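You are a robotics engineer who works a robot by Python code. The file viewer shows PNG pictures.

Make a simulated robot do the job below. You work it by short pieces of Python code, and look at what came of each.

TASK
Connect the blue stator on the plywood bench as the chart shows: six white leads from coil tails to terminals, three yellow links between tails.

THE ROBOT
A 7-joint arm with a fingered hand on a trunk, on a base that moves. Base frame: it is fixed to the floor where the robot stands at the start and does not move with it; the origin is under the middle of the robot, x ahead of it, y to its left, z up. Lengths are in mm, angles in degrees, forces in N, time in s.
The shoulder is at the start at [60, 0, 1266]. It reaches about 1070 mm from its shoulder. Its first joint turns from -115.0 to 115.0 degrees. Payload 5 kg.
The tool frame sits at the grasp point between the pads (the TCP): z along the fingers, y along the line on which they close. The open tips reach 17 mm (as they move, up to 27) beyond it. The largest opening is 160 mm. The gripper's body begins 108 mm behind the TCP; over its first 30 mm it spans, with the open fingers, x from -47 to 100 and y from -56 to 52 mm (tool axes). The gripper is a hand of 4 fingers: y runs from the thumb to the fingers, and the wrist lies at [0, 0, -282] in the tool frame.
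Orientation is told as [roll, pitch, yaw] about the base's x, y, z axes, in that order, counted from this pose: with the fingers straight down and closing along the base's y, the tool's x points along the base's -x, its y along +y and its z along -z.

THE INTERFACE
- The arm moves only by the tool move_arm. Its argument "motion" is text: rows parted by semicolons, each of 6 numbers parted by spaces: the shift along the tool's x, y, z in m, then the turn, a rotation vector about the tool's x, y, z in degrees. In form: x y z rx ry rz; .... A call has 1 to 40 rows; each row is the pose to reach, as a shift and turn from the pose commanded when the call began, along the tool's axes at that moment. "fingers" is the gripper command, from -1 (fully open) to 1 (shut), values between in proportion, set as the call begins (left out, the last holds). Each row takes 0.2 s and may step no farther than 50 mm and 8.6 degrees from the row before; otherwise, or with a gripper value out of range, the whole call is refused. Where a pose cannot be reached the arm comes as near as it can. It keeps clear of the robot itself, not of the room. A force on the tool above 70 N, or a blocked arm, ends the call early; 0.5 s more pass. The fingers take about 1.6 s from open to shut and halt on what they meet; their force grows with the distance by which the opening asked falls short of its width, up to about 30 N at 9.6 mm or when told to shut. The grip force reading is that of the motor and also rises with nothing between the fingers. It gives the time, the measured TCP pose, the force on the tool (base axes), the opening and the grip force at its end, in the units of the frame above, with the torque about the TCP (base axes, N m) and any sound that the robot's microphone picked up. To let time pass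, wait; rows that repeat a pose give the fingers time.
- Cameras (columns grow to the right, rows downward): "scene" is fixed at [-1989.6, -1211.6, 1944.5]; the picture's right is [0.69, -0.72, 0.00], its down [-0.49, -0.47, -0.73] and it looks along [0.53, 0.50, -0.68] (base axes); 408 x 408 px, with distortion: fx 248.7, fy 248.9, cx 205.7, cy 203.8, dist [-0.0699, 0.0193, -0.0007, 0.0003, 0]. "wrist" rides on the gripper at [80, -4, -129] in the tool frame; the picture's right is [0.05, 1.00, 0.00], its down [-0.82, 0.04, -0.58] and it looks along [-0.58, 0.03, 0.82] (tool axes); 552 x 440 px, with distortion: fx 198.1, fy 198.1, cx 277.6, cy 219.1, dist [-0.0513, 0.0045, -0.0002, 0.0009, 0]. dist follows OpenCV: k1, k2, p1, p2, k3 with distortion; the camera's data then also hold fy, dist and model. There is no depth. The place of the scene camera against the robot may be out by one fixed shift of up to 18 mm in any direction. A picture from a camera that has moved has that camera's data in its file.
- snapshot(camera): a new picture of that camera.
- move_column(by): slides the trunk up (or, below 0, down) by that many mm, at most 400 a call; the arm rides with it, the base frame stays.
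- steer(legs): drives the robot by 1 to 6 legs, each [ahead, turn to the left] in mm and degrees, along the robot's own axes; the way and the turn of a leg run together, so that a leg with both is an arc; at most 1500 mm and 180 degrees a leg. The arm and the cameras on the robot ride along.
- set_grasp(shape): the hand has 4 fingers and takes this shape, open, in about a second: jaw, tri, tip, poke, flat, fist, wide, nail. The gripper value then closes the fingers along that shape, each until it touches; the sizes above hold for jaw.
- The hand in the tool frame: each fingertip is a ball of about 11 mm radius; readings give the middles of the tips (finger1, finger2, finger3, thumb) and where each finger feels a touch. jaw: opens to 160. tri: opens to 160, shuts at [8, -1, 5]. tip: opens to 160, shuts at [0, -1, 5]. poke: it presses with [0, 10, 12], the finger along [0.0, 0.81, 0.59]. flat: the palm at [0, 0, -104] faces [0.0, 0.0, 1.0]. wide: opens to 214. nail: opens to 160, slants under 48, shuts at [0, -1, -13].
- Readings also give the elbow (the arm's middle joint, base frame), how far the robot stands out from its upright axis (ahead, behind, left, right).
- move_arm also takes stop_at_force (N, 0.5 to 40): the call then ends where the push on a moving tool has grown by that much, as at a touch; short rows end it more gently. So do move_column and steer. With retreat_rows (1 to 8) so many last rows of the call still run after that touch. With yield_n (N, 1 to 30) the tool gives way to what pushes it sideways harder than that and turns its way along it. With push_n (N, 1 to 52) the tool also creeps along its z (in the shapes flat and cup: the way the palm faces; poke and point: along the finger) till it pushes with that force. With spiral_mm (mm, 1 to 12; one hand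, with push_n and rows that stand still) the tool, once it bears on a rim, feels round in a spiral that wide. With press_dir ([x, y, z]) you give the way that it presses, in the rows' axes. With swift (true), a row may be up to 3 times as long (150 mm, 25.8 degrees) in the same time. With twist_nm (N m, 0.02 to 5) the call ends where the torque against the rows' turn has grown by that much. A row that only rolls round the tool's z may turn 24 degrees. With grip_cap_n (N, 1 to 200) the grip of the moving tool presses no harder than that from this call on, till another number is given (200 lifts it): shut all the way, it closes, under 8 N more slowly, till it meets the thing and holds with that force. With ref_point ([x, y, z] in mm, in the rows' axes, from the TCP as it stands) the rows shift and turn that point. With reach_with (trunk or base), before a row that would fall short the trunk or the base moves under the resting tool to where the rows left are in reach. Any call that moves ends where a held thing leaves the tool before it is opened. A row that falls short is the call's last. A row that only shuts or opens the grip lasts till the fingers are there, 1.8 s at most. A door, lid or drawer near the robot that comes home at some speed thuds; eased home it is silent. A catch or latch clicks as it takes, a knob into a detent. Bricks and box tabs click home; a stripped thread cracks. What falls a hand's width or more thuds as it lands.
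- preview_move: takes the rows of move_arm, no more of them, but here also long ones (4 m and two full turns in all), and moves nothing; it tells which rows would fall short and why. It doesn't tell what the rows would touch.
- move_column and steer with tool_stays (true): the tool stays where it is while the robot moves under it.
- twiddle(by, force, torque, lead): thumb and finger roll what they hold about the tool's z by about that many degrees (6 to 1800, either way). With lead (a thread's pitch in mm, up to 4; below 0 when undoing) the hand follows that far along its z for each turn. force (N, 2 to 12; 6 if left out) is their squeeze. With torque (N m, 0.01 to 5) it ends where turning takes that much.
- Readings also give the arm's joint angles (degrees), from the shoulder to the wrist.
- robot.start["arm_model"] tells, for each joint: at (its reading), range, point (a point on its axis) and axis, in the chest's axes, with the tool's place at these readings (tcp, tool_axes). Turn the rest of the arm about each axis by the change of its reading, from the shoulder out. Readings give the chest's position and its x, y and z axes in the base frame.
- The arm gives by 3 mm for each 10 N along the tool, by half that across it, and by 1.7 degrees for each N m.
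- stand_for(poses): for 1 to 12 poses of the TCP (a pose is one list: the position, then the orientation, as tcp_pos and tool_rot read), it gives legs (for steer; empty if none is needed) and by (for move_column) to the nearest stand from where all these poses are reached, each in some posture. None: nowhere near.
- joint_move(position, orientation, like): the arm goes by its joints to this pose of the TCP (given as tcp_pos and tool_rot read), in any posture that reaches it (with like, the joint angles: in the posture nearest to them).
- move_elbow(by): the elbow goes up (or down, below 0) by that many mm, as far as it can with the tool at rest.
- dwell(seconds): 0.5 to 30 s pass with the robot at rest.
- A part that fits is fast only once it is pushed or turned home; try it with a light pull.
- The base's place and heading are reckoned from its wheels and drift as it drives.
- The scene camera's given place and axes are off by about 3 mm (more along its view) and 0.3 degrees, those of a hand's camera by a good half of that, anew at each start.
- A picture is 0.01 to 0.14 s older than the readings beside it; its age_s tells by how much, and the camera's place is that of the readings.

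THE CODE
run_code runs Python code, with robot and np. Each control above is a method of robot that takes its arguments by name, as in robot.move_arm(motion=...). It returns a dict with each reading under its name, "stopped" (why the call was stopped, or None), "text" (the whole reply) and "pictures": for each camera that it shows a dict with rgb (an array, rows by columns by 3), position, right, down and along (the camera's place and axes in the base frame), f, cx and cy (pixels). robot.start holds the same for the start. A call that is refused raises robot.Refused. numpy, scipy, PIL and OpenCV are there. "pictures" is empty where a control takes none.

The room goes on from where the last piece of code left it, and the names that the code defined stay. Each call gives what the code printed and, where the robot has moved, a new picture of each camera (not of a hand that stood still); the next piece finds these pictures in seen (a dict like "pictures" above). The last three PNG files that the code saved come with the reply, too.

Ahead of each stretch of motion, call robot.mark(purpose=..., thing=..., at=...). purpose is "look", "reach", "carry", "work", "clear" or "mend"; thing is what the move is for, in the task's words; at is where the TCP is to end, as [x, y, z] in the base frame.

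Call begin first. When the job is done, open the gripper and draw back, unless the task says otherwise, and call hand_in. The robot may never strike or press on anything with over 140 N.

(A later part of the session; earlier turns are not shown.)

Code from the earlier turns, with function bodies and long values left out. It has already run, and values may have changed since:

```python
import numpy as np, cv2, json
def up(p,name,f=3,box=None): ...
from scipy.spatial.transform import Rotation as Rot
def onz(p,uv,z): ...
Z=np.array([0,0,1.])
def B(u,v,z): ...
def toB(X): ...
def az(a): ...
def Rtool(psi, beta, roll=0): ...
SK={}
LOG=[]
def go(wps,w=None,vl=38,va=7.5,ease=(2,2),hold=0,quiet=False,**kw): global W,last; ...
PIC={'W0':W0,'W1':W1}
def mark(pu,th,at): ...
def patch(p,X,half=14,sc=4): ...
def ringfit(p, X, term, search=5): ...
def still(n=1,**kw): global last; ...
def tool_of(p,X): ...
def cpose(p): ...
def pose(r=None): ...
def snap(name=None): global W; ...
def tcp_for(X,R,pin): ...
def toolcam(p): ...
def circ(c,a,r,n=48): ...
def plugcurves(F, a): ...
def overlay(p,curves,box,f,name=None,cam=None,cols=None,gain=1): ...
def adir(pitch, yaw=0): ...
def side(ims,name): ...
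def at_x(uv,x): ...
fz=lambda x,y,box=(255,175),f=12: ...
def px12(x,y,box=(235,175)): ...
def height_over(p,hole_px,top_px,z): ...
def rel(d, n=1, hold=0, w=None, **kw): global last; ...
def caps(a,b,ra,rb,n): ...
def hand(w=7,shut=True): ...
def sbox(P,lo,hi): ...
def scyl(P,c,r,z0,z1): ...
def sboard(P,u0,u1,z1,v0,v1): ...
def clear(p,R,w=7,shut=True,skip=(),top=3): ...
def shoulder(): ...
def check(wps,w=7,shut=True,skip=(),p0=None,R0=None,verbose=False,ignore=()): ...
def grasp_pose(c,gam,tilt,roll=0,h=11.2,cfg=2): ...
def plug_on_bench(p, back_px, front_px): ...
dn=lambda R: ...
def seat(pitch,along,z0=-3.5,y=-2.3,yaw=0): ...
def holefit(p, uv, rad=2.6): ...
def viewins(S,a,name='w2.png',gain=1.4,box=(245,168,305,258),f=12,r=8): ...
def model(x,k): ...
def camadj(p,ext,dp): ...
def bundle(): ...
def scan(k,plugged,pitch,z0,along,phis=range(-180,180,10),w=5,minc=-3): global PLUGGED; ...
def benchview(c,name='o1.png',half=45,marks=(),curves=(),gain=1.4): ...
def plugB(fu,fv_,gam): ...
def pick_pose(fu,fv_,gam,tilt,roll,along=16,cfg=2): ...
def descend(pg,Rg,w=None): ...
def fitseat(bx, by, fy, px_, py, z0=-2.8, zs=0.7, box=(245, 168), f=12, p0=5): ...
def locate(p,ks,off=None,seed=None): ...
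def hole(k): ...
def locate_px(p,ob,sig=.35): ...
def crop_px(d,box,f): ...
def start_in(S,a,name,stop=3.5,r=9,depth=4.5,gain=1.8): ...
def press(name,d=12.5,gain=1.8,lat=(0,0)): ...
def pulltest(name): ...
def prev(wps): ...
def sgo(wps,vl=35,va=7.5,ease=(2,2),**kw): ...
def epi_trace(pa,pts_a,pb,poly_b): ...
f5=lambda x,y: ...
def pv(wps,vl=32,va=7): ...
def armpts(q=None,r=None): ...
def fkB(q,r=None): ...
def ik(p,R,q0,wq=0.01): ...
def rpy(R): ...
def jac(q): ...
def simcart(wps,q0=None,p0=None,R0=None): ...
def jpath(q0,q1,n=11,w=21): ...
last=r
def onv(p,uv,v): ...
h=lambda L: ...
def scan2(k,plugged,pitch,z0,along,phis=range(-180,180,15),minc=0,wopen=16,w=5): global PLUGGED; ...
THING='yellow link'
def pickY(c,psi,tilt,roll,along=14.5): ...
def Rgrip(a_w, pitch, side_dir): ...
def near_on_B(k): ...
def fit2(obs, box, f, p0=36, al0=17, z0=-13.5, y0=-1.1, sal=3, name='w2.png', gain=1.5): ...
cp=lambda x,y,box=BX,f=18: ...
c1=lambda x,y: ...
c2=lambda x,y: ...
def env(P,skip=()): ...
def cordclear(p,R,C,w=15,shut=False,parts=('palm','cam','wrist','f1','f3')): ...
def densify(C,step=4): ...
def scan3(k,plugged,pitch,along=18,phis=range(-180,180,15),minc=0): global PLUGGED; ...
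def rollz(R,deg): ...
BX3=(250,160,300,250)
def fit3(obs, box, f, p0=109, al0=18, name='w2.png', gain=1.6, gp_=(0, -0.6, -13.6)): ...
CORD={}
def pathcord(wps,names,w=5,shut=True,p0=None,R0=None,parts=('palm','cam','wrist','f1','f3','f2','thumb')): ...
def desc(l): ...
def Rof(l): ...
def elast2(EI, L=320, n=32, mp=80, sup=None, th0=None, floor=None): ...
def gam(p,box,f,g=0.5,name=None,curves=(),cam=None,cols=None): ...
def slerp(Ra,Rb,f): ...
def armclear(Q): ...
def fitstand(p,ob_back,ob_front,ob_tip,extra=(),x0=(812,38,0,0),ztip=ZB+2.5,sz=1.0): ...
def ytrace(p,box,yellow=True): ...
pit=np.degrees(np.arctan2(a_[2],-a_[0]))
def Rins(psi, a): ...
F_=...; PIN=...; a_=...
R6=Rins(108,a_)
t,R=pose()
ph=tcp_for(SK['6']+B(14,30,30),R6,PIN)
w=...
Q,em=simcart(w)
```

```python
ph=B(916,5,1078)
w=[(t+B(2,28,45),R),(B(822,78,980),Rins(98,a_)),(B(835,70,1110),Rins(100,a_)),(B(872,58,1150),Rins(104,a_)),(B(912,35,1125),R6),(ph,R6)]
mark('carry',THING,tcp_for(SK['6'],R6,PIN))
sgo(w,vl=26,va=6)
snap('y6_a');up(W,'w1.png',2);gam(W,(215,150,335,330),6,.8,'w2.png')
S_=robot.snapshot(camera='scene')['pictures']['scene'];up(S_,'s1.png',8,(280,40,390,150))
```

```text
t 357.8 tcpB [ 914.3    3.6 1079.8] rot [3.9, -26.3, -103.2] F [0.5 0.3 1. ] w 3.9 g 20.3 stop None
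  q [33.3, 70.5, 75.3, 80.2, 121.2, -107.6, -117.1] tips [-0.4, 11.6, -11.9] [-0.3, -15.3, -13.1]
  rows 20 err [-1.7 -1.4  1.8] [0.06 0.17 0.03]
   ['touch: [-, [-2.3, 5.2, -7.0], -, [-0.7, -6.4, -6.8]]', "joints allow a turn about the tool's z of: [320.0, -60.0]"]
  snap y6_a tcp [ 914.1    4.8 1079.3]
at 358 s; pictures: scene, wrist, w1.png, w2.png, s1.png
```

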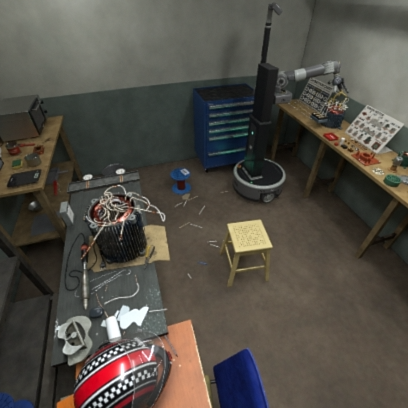

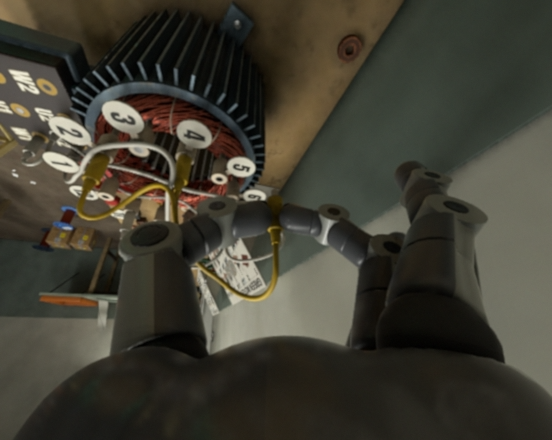

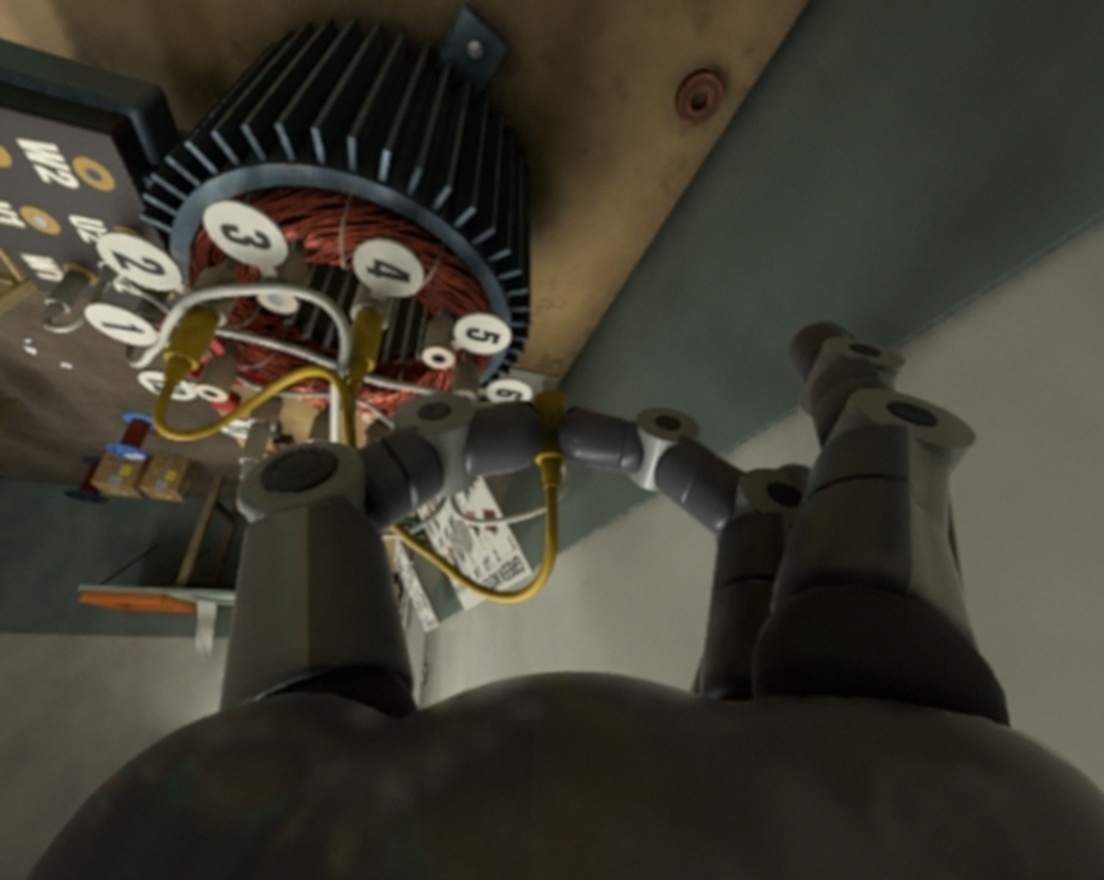

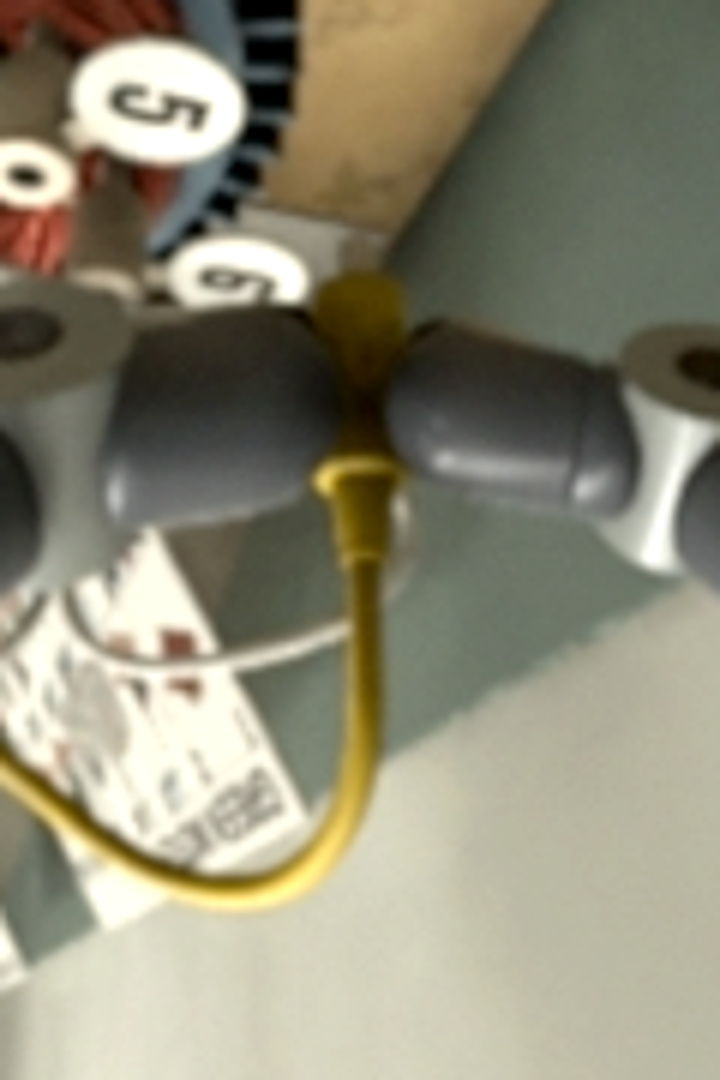

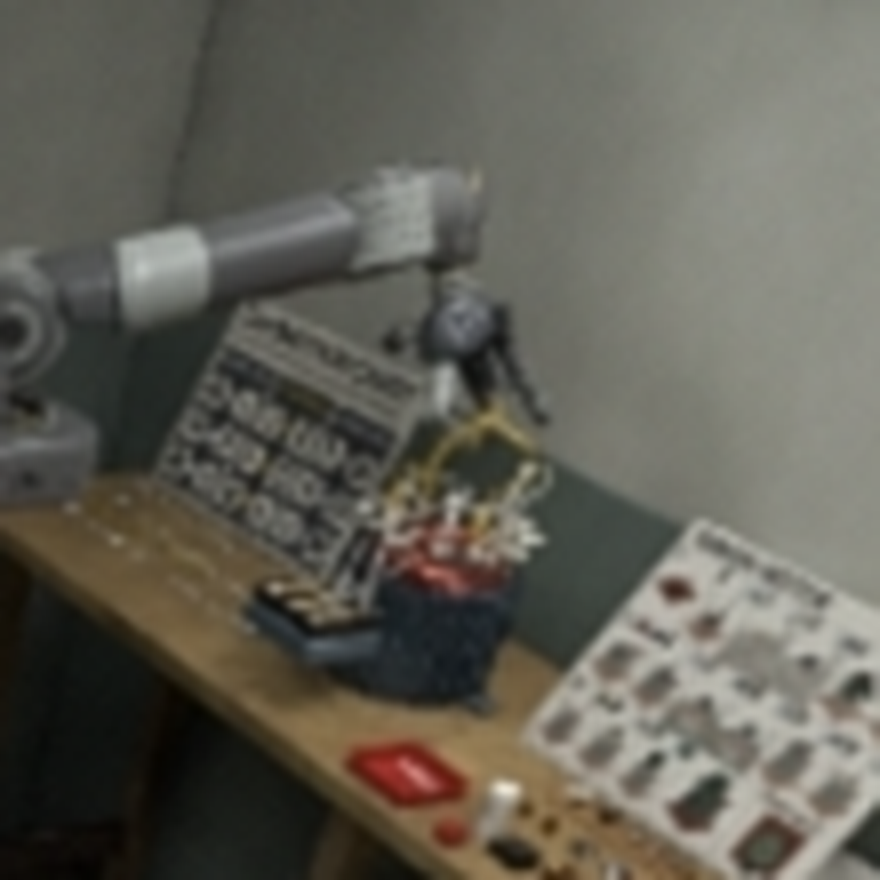

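```python
side([gam(PIC['y1_g2'],BX3,12,.7),gam(W,BX3,12,.6)],'w1.png')
for k in PIC:
    pass
print(list(PIC.keys())[-30:])
```

```text
['i10', 'p10', 'q10', 'r10', 'v10', 'v10b', 'v10c', 'v10d', 'c4', 'h4', 'i4', 'p4', 'q4', 'r4', 'hy1', 'y1h', 'y1d', 'y1l', 'y1c', 'y1h2', 'y1d2', 'y1l2', 'y1_2', 'y1_in', 'y1_in2', 'y1_back', 'y1_pre', 'y1_g', 'y1_g2', 'y6_a']
at 358 s; pictures: w1.png
```

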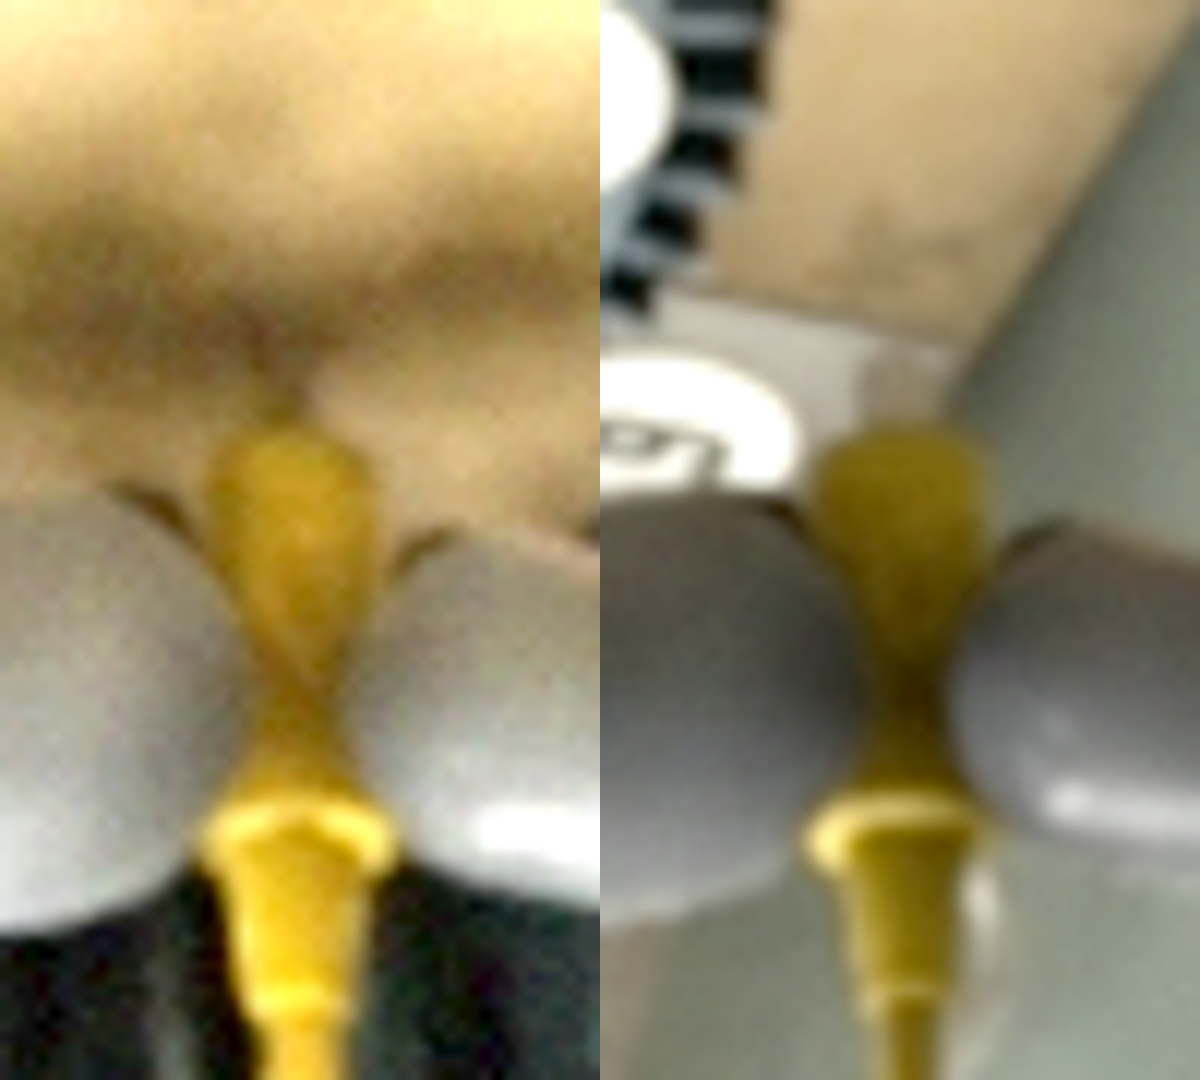

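```python
F_,a_,PIN=fit3({'back':(300,793),'front':(300,422),'boot':(300,997),'pin':(295,345)},BX3,12,p0=114,gain=3.5,gp_=(-2.7,-0.8,-12.3),name=None)
R6=Rins(108,a_)
p6=tcp_for(SK['6']+[0,0,14],R6,PIN);print(toB(p6))
w=[(B(912,-35,1064),R6),(p6,R6)];check(w)
sgo(w,vl=10,va=3,ease=(0,0),stop_at_force=5)
snap('y6_b');up(W,'w1.png',2)
side([viewins(SK['6'],a_,None,gain=1.6,box=(245,140,305,230),r=8.5),gam(W,(245,140,305,230),12,.7)],'w2.png')
```

```text
seat [114.4  19.   -0.   -2.2  -2. ] res [ 0.1 -0.  -0.5 -0.   0.2  0.1  0.5  0.   0.   0.2 -0.  -0.9 -0.3]
[ 892.41804438  -74.59449125 1057.94544469]
n 6 wrist dist 628 648 min at 5 [(21.0, 'thumb', 'plug4', 1), (23.4, 'thumb', 'plug7', 5), (24.8, 'f3', 'wall', 0), (31.5, 'f2', 'tails', 5), (37.3, 'f2', 'tags', 5)]
t 361.9 tcpB [ 893.7  -75.  1055.8] rot [2.6, -24.4, -102.3] F [0.4 1.3 0.5] w 3.2 g 20.0 stop None
  q [43.8, 72.8, 77.6, 85.1, 118.0, -105.0, -123.3] tips [-0.4, 11.6, -11.9] [-0.3, -15.3, -13.1]
  rows 9 err [ 1.3 -0.4 -2.1] [-0.13 -0.31  0.27]
   ['touch: [-, [-2.7, 4.9, -7.3], -, [-1.0, -6.3, -6.6]]', "joints allow a turn about the tool's z of: [330.0, -60.0]"]
  snap y6_b tcp [ 893.9  -74.2 1056.2]
hole-pin (bench) [ -1.6  -0.4 -12.3] tool [ 5.1 -2.2 11.1] axis tilt [ 0.006  0.003 -1.   ]
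at 362 s; pictures: scene, wrist, w1.png, w2.png
```

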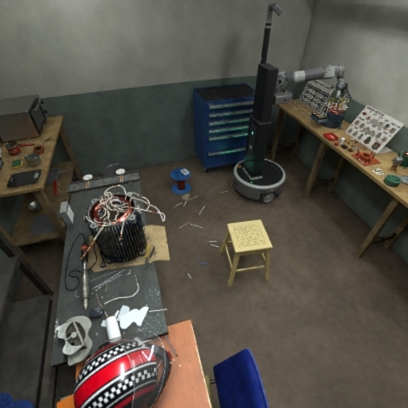

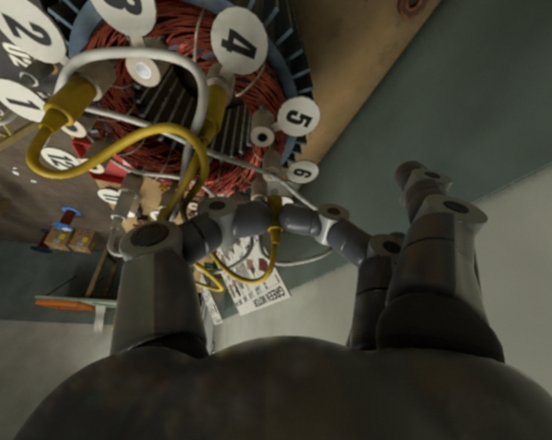

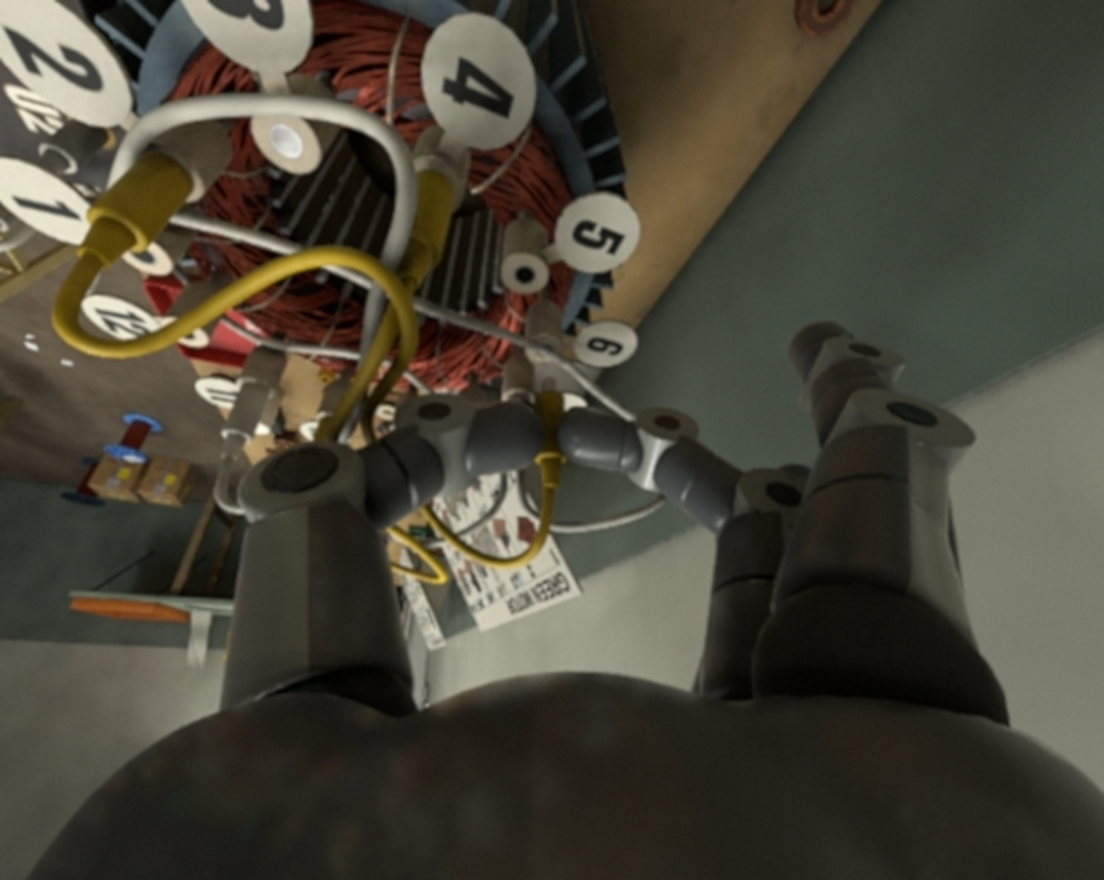

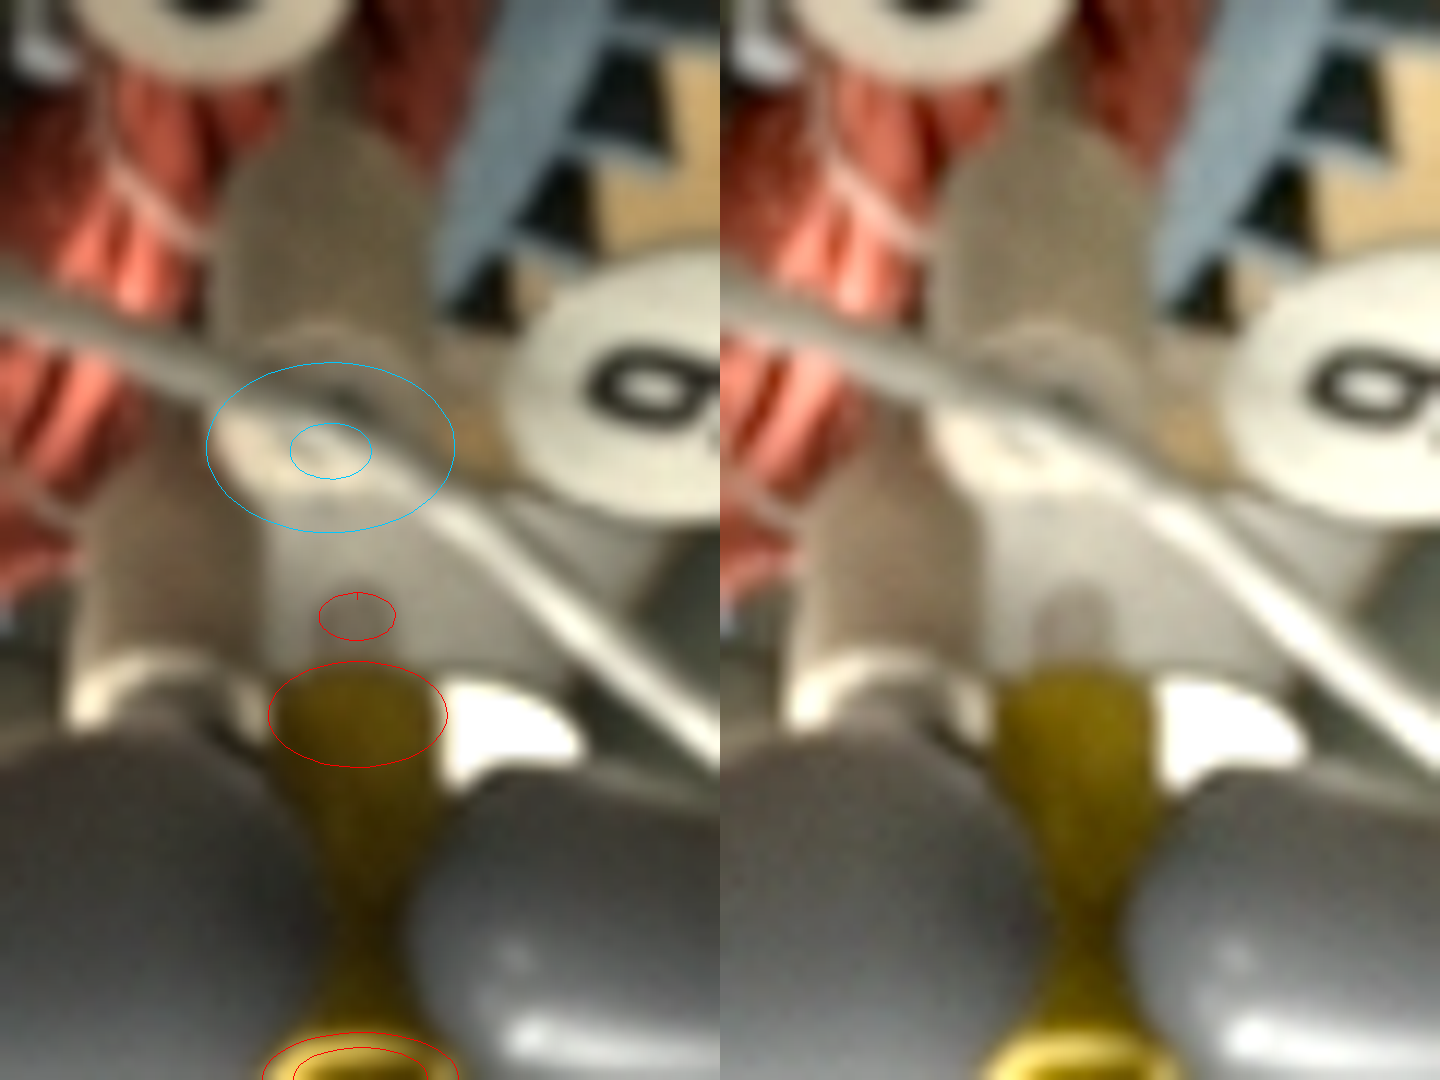

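```python
bx=(245,140)
o5=holefit(W,(262.3,137),3.2);print(o5)
ob={'5':o5,'6':cp(325,408,bx,12),'3':np.array((142.7,69.5))}
LOC=locate_px(W,ob,sig=.4)
S=hole('6');print('S',toB(S).round(1))
zs=S[2]
for c in [(0,295),(200,372),(330,425),(480,535),(700,735)]:
    print(c,[toB(onz(W,cp(*c,bx,12),zs+dz)).round(1) for dz in (0,2)])
for off in [(-14,10,-4),(-17,-14,-4),(-17,-14,4)]:
    p=tcp_for(S+B(*off),R6,PIN);print(off,clear(p,R6,5,True))
```

```text
[261.5009484  137.05431439]
shift [-0.6  0.4 -2.7] [ 0.04 -0.01 -0.02] res {'5': [0.1, -0.6], '6': [-0.1, 0.6], '3': [-0.0, 0.1]}
S [ 888.5  -72.2 1024.1]
(0, 295) [array([ 865.1,  -69.3, 1024.1]), array([ 864.8,  -67.3, 1026.1])]
(200, 372) [array([ 879.4,  -71.7, 1024.1]), array([ 878.8,  -69.7, 1026.1])]
(330, 425) [array([ 889.4,  -73.6, 1024.1]), array([ 888.6,  -71.6, 1026.1])]
(480, 535) [array([ 903.7,  -81. , 1024.1]), array([ 902.7,  -78.8, 1026.1])]
(700, 735) [array([ 930.7,  -98.3, 1024.1]), array([ 929.2,  -95.9, 1026.1])]
(-14, 10, -4) [(11.7, 'f2', 'tails'), (19.9, 'f2', 'tags'), (26.7, 'thumb', 'plug4')]
(-17, -14, -4) [(10.0, 'f2', 'tails'), (13.8, 'f2', 'plug7'), (20.4, 'f2', 'tags')]
(-17, -14, 4) [(13.9, 'f2', 'plug7'), (17.9, 'f2', 'tails'), (28.0, 'f2', 'tags')]
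at 362 s; pictures: none, as the robot has not moved
```

```python
tp=lambda du,dv,dz:(tcp_for(S+B(du,dv,dz),R6,PIN),R6)
mark('work',THING,tp(0,0,5)[0])
w=[tp(-12,12,6),tp(-15,11,-4),tp(-17,-2,-4.5),tp(-17,-14,-4.5),tp(-13,-11,4.5),tp(0,0,5)]
go(w,vl=5,ease=(0,0),stop_at_force=4)
snap('y6_c')
side([viewins(S,a_,None,gain=1.6,box=(245,140,305,230),r=8.5),gam(W,(245,140,305,230),12,.7)],'w2.png')
```

```text
t 365.9 tcpB [ 892.9  -73.8 1045.7] rot [2.0, -24.1, -102.1] F [0.2 0.5 0.1] w 2.8 g 20.2 stop None
  q [43.4, 73.6, 77.0, 84.8, 117.6, -104.7, -123.4] tips [-0.4, 11.6, -11.9] [-0.3, -15.3, -13.1]
  rows 18 err [ 1.2  0.  -0.1] [0.28 0.16 0.23]
   ['touch: [-, [-2.3, 4.2, -5.9], -, [-0.9, -6.9, -6.3]]', "joints allow a turn about the tool's z of: [330.0, -60.0]"]
  snap y6_c tcp [ 892.7  -75.2 1046.6]
hole-pin (bench) [-0.9  1.3 -5.8] tool [ 3.8 -0.7  4.7] axis tilt [-0.005  0.004 -1.   ]
at 366 s; pictures: scene, wrist, w2.png
```

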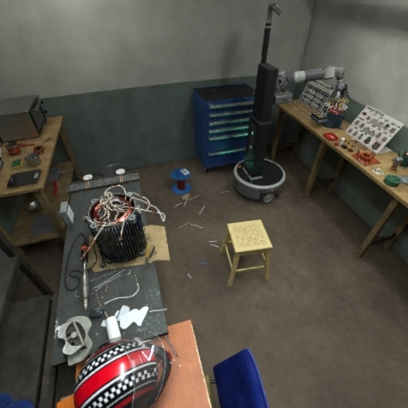

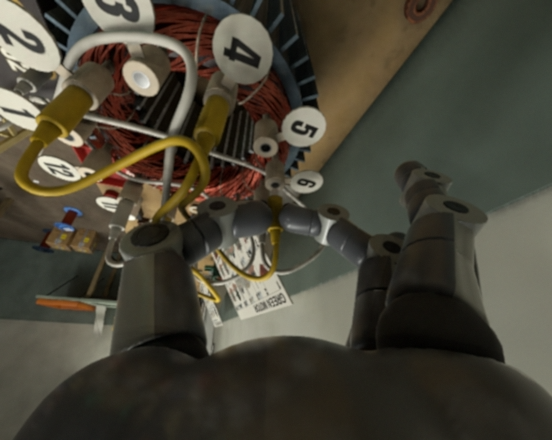

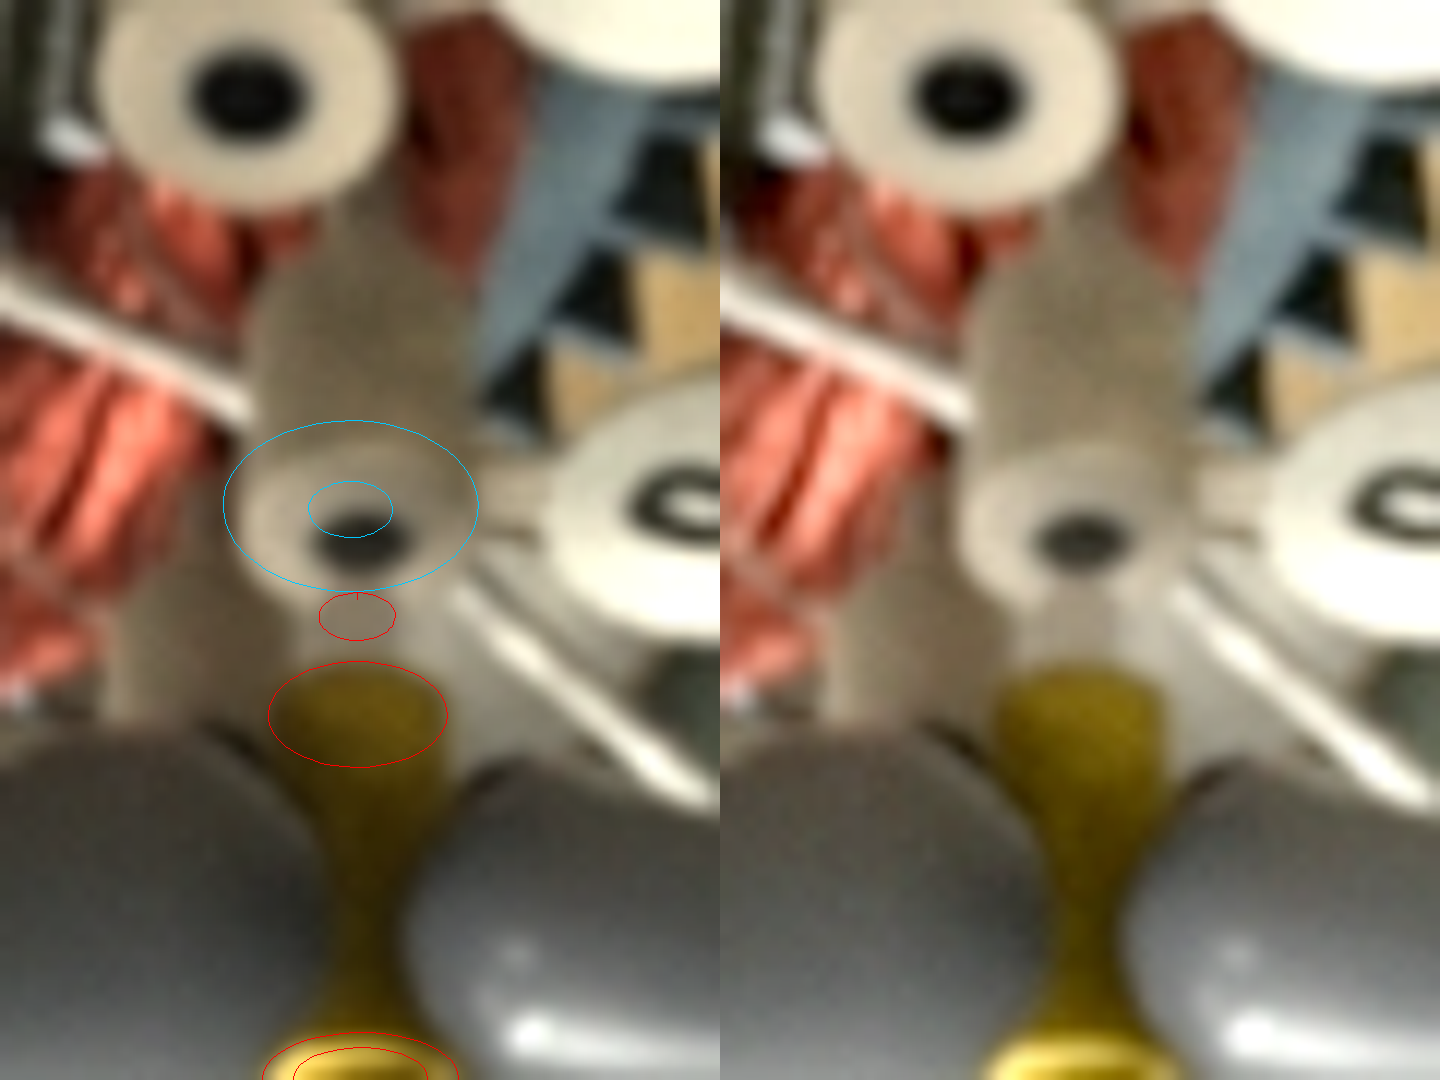

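```python
o5=holefit(W,cp(248,97,bx,12),3.4);o6=holefit(W,cp(360,541,bx,12),2.8)
gam(W,(115,45,175,105),12,1.0,'w1.png')
ob={'5':o5,'6':o6,'3':np.array((141.3,81.0))}
LOC=locate_px(W,ob,sig=.4);S=hole('6');print(toB(S).round(1),toB(SK['6']).round(1))
t,R=pose();print('hole-pin',toB(S-t-R@PIN).round(1),((S-t)@R-PIN).round(1))
# past fits of the same kind for plug 4
print([ (k,toB(PIC[k]['tcp'][0]).round(1)) for k in ('c4','h4','i4','p4')])
```

```text
shift [ 0.5 -0.6 -1.2] [0.07 0.04 0.14] res {'5': [-0.1, 0.1], '6': [-0.1, 0.3], '3': [0.1, -0.3]}
[ 889.8  -73.1 1025.6] [ 889.2  -72.9 1027.2]
hole-pin [ 0.5  0.3 -4.3] [1.9 0.4 3.9]
[('c4', array([ 840. ,  -31.5, 1125.8])), ('h4', array([ 839.1,  -27. , 1051.9])), ('i4', array([ 839.5,  -26.3, 1038.9])), ('p4', array([ 839.6,  -25.2, 1031.7]))]
at 366 s; pictures: w1.png
```

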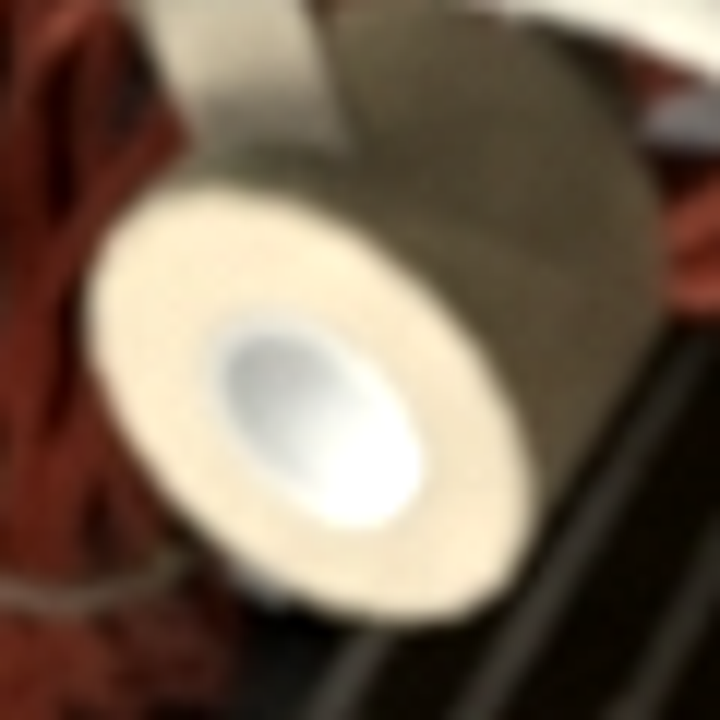

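```python
t,R=pose();d=S-t-R@PIN
mark('work',THING,t+d+[0,0,-10])
rel(d+[0,0,-4.0],4,stop_at_force=4)
snap('y6_d')
side([viewins(S,a_,None,gain=1.6,box=(245,140,305,230),r=8.5),gam(W,(245,140,305,230),12,.7)],'w2.png')
```

```text
t 367.5 tcpB [ 891.8  -74.6 1040.8] rot [2.0, -24.1, -102.1] F [-0.6 -0.8  0.9] w 2.8 g 19.9 stop stopped in row 4: the force on the tool changed by as much as was asked; the commanded pose now lies on the row's line, as far along as the tool got
  q [43.4, 73.9, 76.6, 85.0, 117.0, -104.1, -123.4] tips [-0.4, 11.6, -11.9] [-0.3, -15.3, -13.1]
   ['touch: [-, [-1.3, 5.2, -6.1], -, [-1.2, -7.0, -4.8]]', "stopped in row 4: the force on the tool changed by as much as was asked; the commanded pose now lies on the row's line, as far along as the tool got"]
  snap y6_d tcp [ 891.2  -74.3 1039.8]
hole-pin (bench) [ 2.  -0.5  2.5] tool [-2.   1.8 -1.8] axis tilt [-0.006  0.004 -1.   ]
at 367 s; pictures: scene, wrist, w2.png
```

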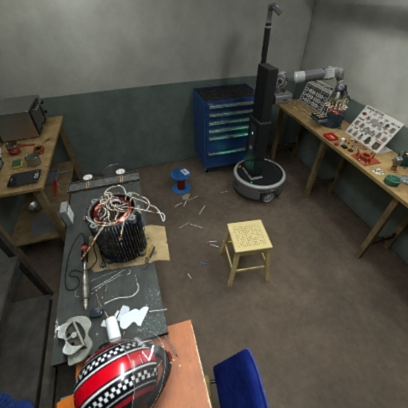

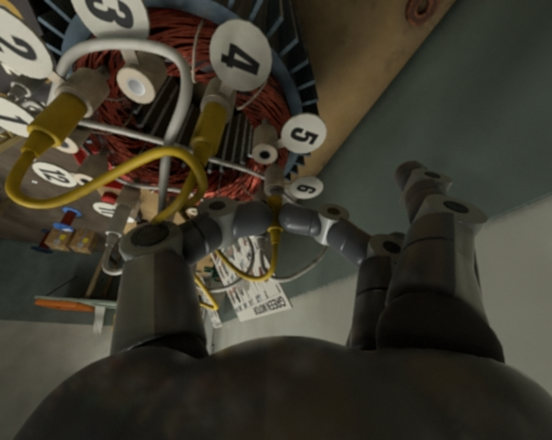

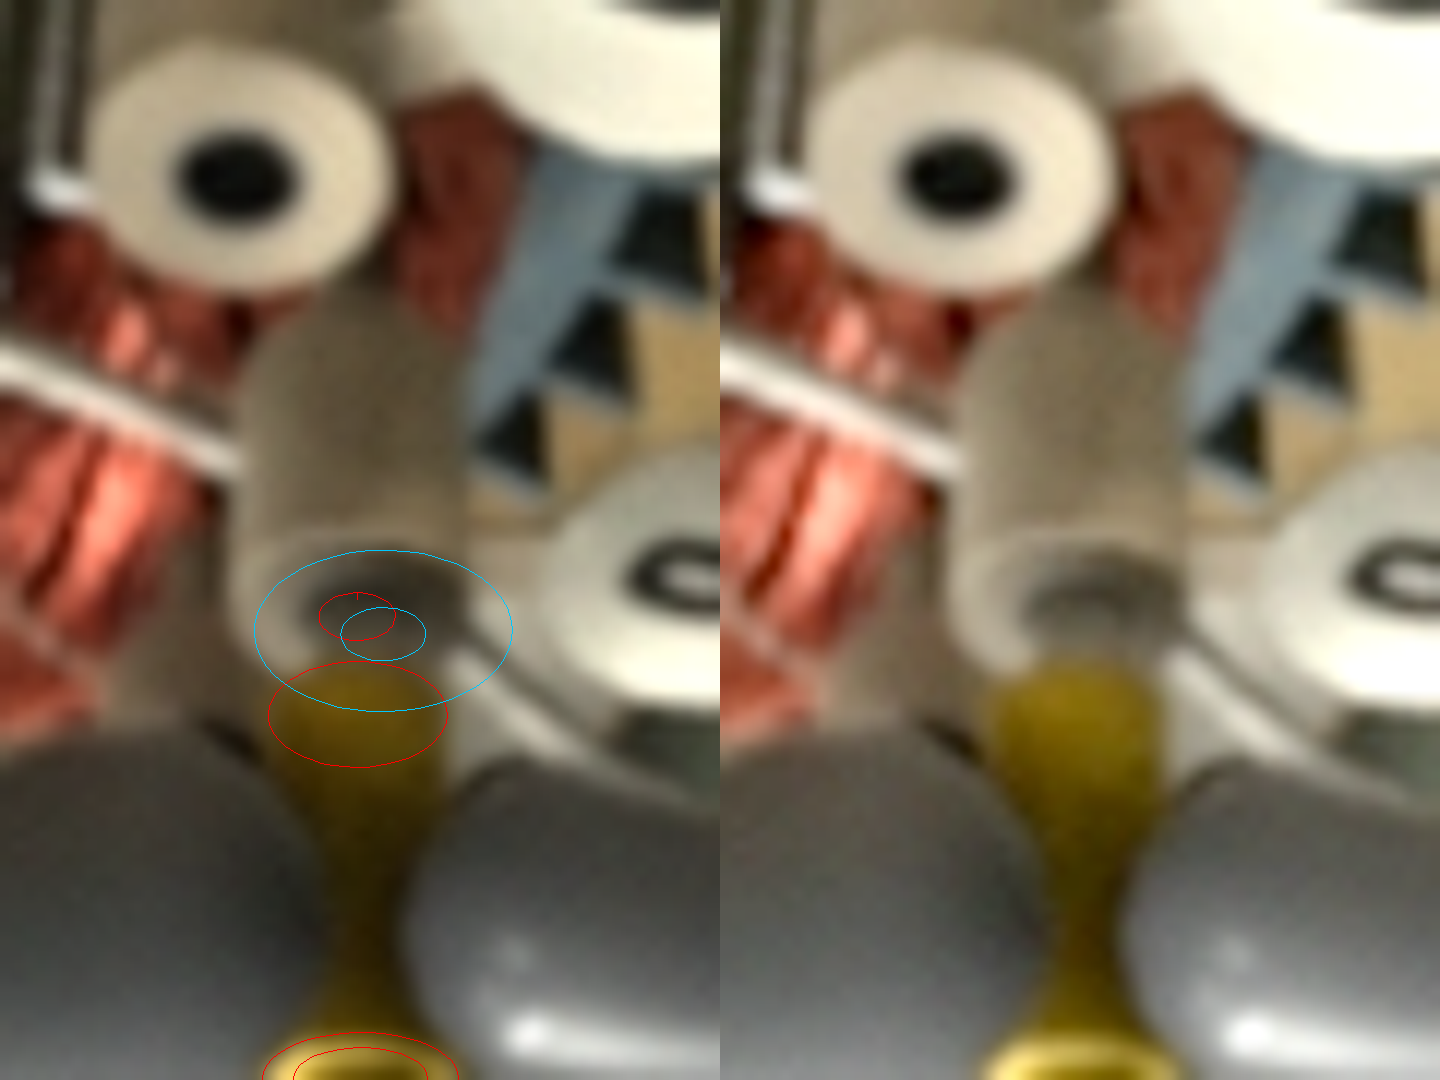

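```python
z0=last['tcp_pos'][2]
rel(B(0,0,-11.5),7,hold=2,stop_at_force=14,fingers=1,grip_cap_n=25)
print('travel',z0-last['tcp_pos'][2])
snap('y6_e')
side([viewins(S,a_,None,gain=1.6,box=(245,150,305,240),r=8.5),gam(W,(245,150,305,240),12,.7)],'w2.png')
```

```text
t 369.8 tcpB [ 892.   -72.9 1036.9] rot [2.0, -24.2, -102.1] F [-2.5 -1.4  3.4] w 2.6 g 24.9 stop stopped in row 9: the force on the tool changed by as much as was asked; the commanded pose now lies on the row's line, as far along as the tool got
  q [43.2, 74.0, 76.1, 85.0, 116.7, -103.6, -123.4] tips [-0.4, 11.6, -11.9] [-0.3, -15.3, -13.1]
   ['mean force: [-2.39, 0.22, 13.72]', 'touch: [-, [-1.6, 4.1, -4.8], -, [-2.1, -7.1, -4.5]]', "stopped in row 9: the force on the tool changed by as much as was asked; the commanded pose now lies on the row's line, as far along as the tool got"]
travel 3.8999999999998636
  snap y6_e tcp [ 892.2  -73.5 1037.6]
hole-pin (bench) [ 1.  -1.3  4.8] tool [-3.3  0.7 -3.7] axis tilt [-0.005  0.002 -1.   ]
at 370 s; pictures: scene, wrist, w2.png
```

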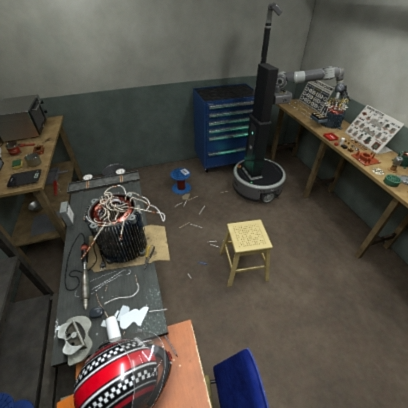

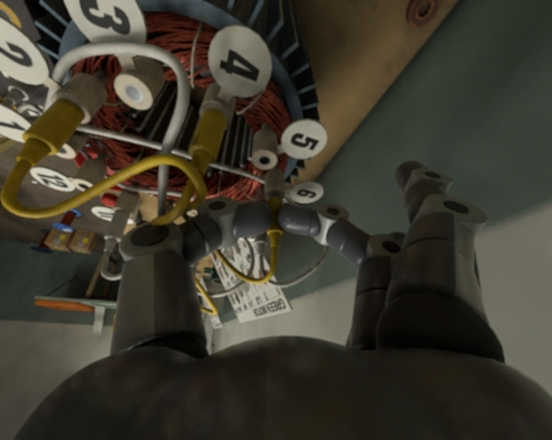

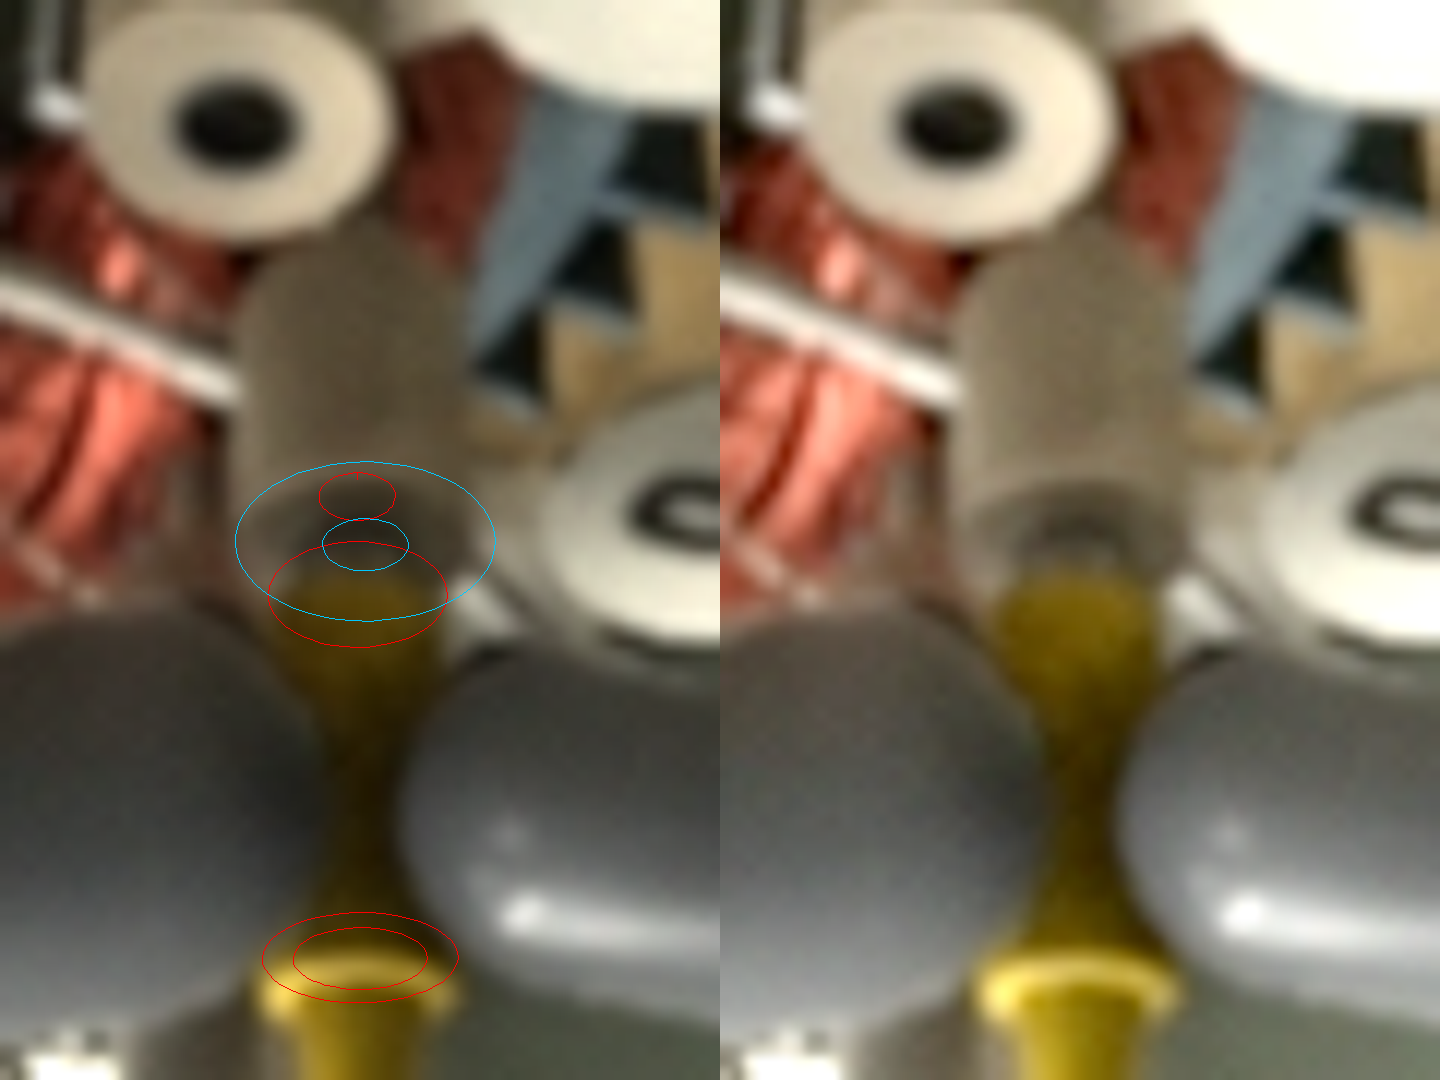

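```python
bz=(260,175,290,207)
side([gam(PIC[k],bz,16,.6) for k in ('y6_c','y6_d','y6_e')],'w1.png')
print(toB(np.array([-2.39,0.22,13.72])),last['torque'],LOG[-1]['text'] if 'text' in LOG[-1] else '')
```

```text
[-2.1884833  -0.98541406 13.72      ] [-0.02, 0.07, -0.03] time: 369.8
tcp_pos: [740.5, -502.7, 1036.9]
tool_rot: [2.0, -24.2, -102.1]
contact_force: [-2.9, 0.0, 3.4]
mean force: [-2.39, 0.22, 13.72]
torque: [-0.02, 0.07, -0.03]
width: 2.6
grip_force: 24.9
shape: nail
fingertips: [[30.4, 94.8, 3.8], [-0.4, 11.6, -11.9], [-30.0, 106.8, -0.8], [-0.3, -15.3, -13.1]]
touch: [-, [-1.6, 4.1, -4.8], -, [-2.1, -7.1, -4.5]]
joint angles: [43.2, 74.0, 76.1, 85.0, 116.7, -103.6, -123.4]
elbow: [367.1, -412.8, 1360.9]
joints allow a turn about the tool's z of: [330.0, -50.0]
trunk travel left (down, up): [-874.0, 116.0]
robot x, y, heading: [161.4, -41.7, -28.5]
stands out: [857.0, 302.0, 345.0, 345.0]
chest position: [162.0, -41.4, 1263.9]
chest axes: [[0.8769, -0.4807, 0.0004], [0.4807, 0.8769, 0.0], [-0.0004, 0.0002, 1.0]]
stopped in row 9: the force on the tool changed by as much as was asked; the commanded pose now lies on the row's line, as far along as the tool got
at 370 s; pictures: w1.png
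```

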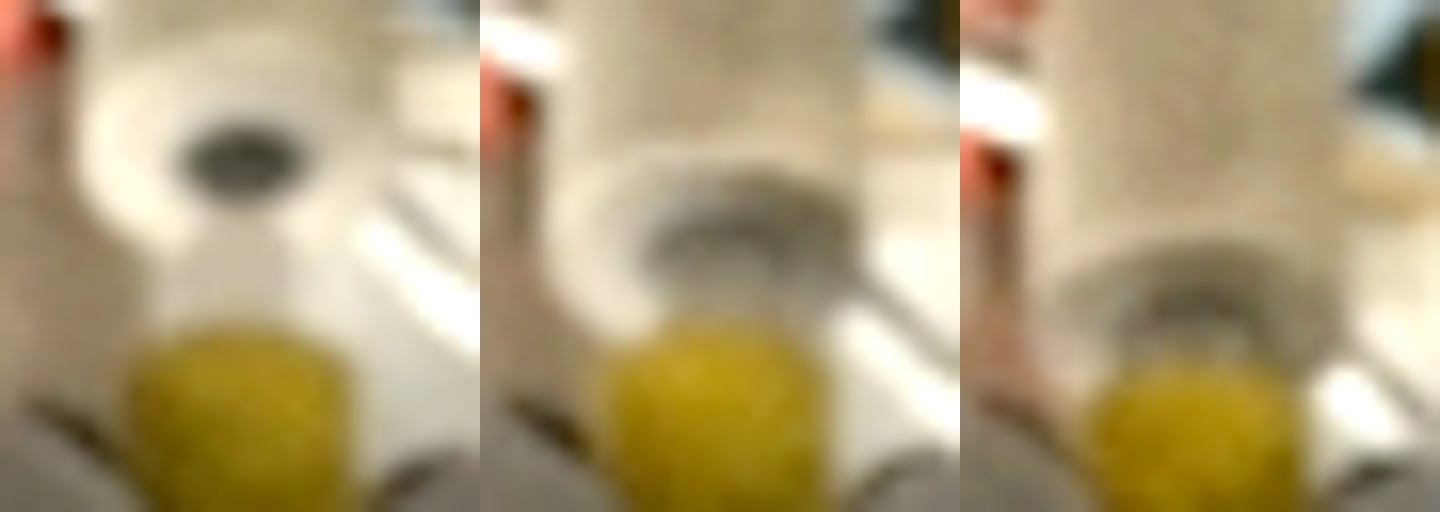

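```python
rel(az(-108)*2.0+B(0,0,-0.5),2,hold=3)
snap('y6_f')
side([gam(PIC[k],(260,175,290,240),14,.6) for k in ('y6_e','y6_f')],'w1.png')
```

```text
t 370.9 tcpB [ 892.   -73.  1036.8] rot [2.0, -24.1, -102.1] F [-0.8  2.   4.7] w 2.7 g 24.8 stop None
  q [43.4, 74.0, 76.1, 85.1, 116.6, -103.4, -123.5] tips [-0.4, 11.6, -11.9] [-0.3, -15.3, -13.1]
   ['mean force: [0.17, 2.73, 4.07]', 'touch: [-, [-2.0, 4.6, -5.7], -, [-1.8, -7.3, -4.4]]']
  snap y6_f tcp [ 892.1  -73.7 1037.5]
at 371 s; pictures: scene, wrist, w1.png
```

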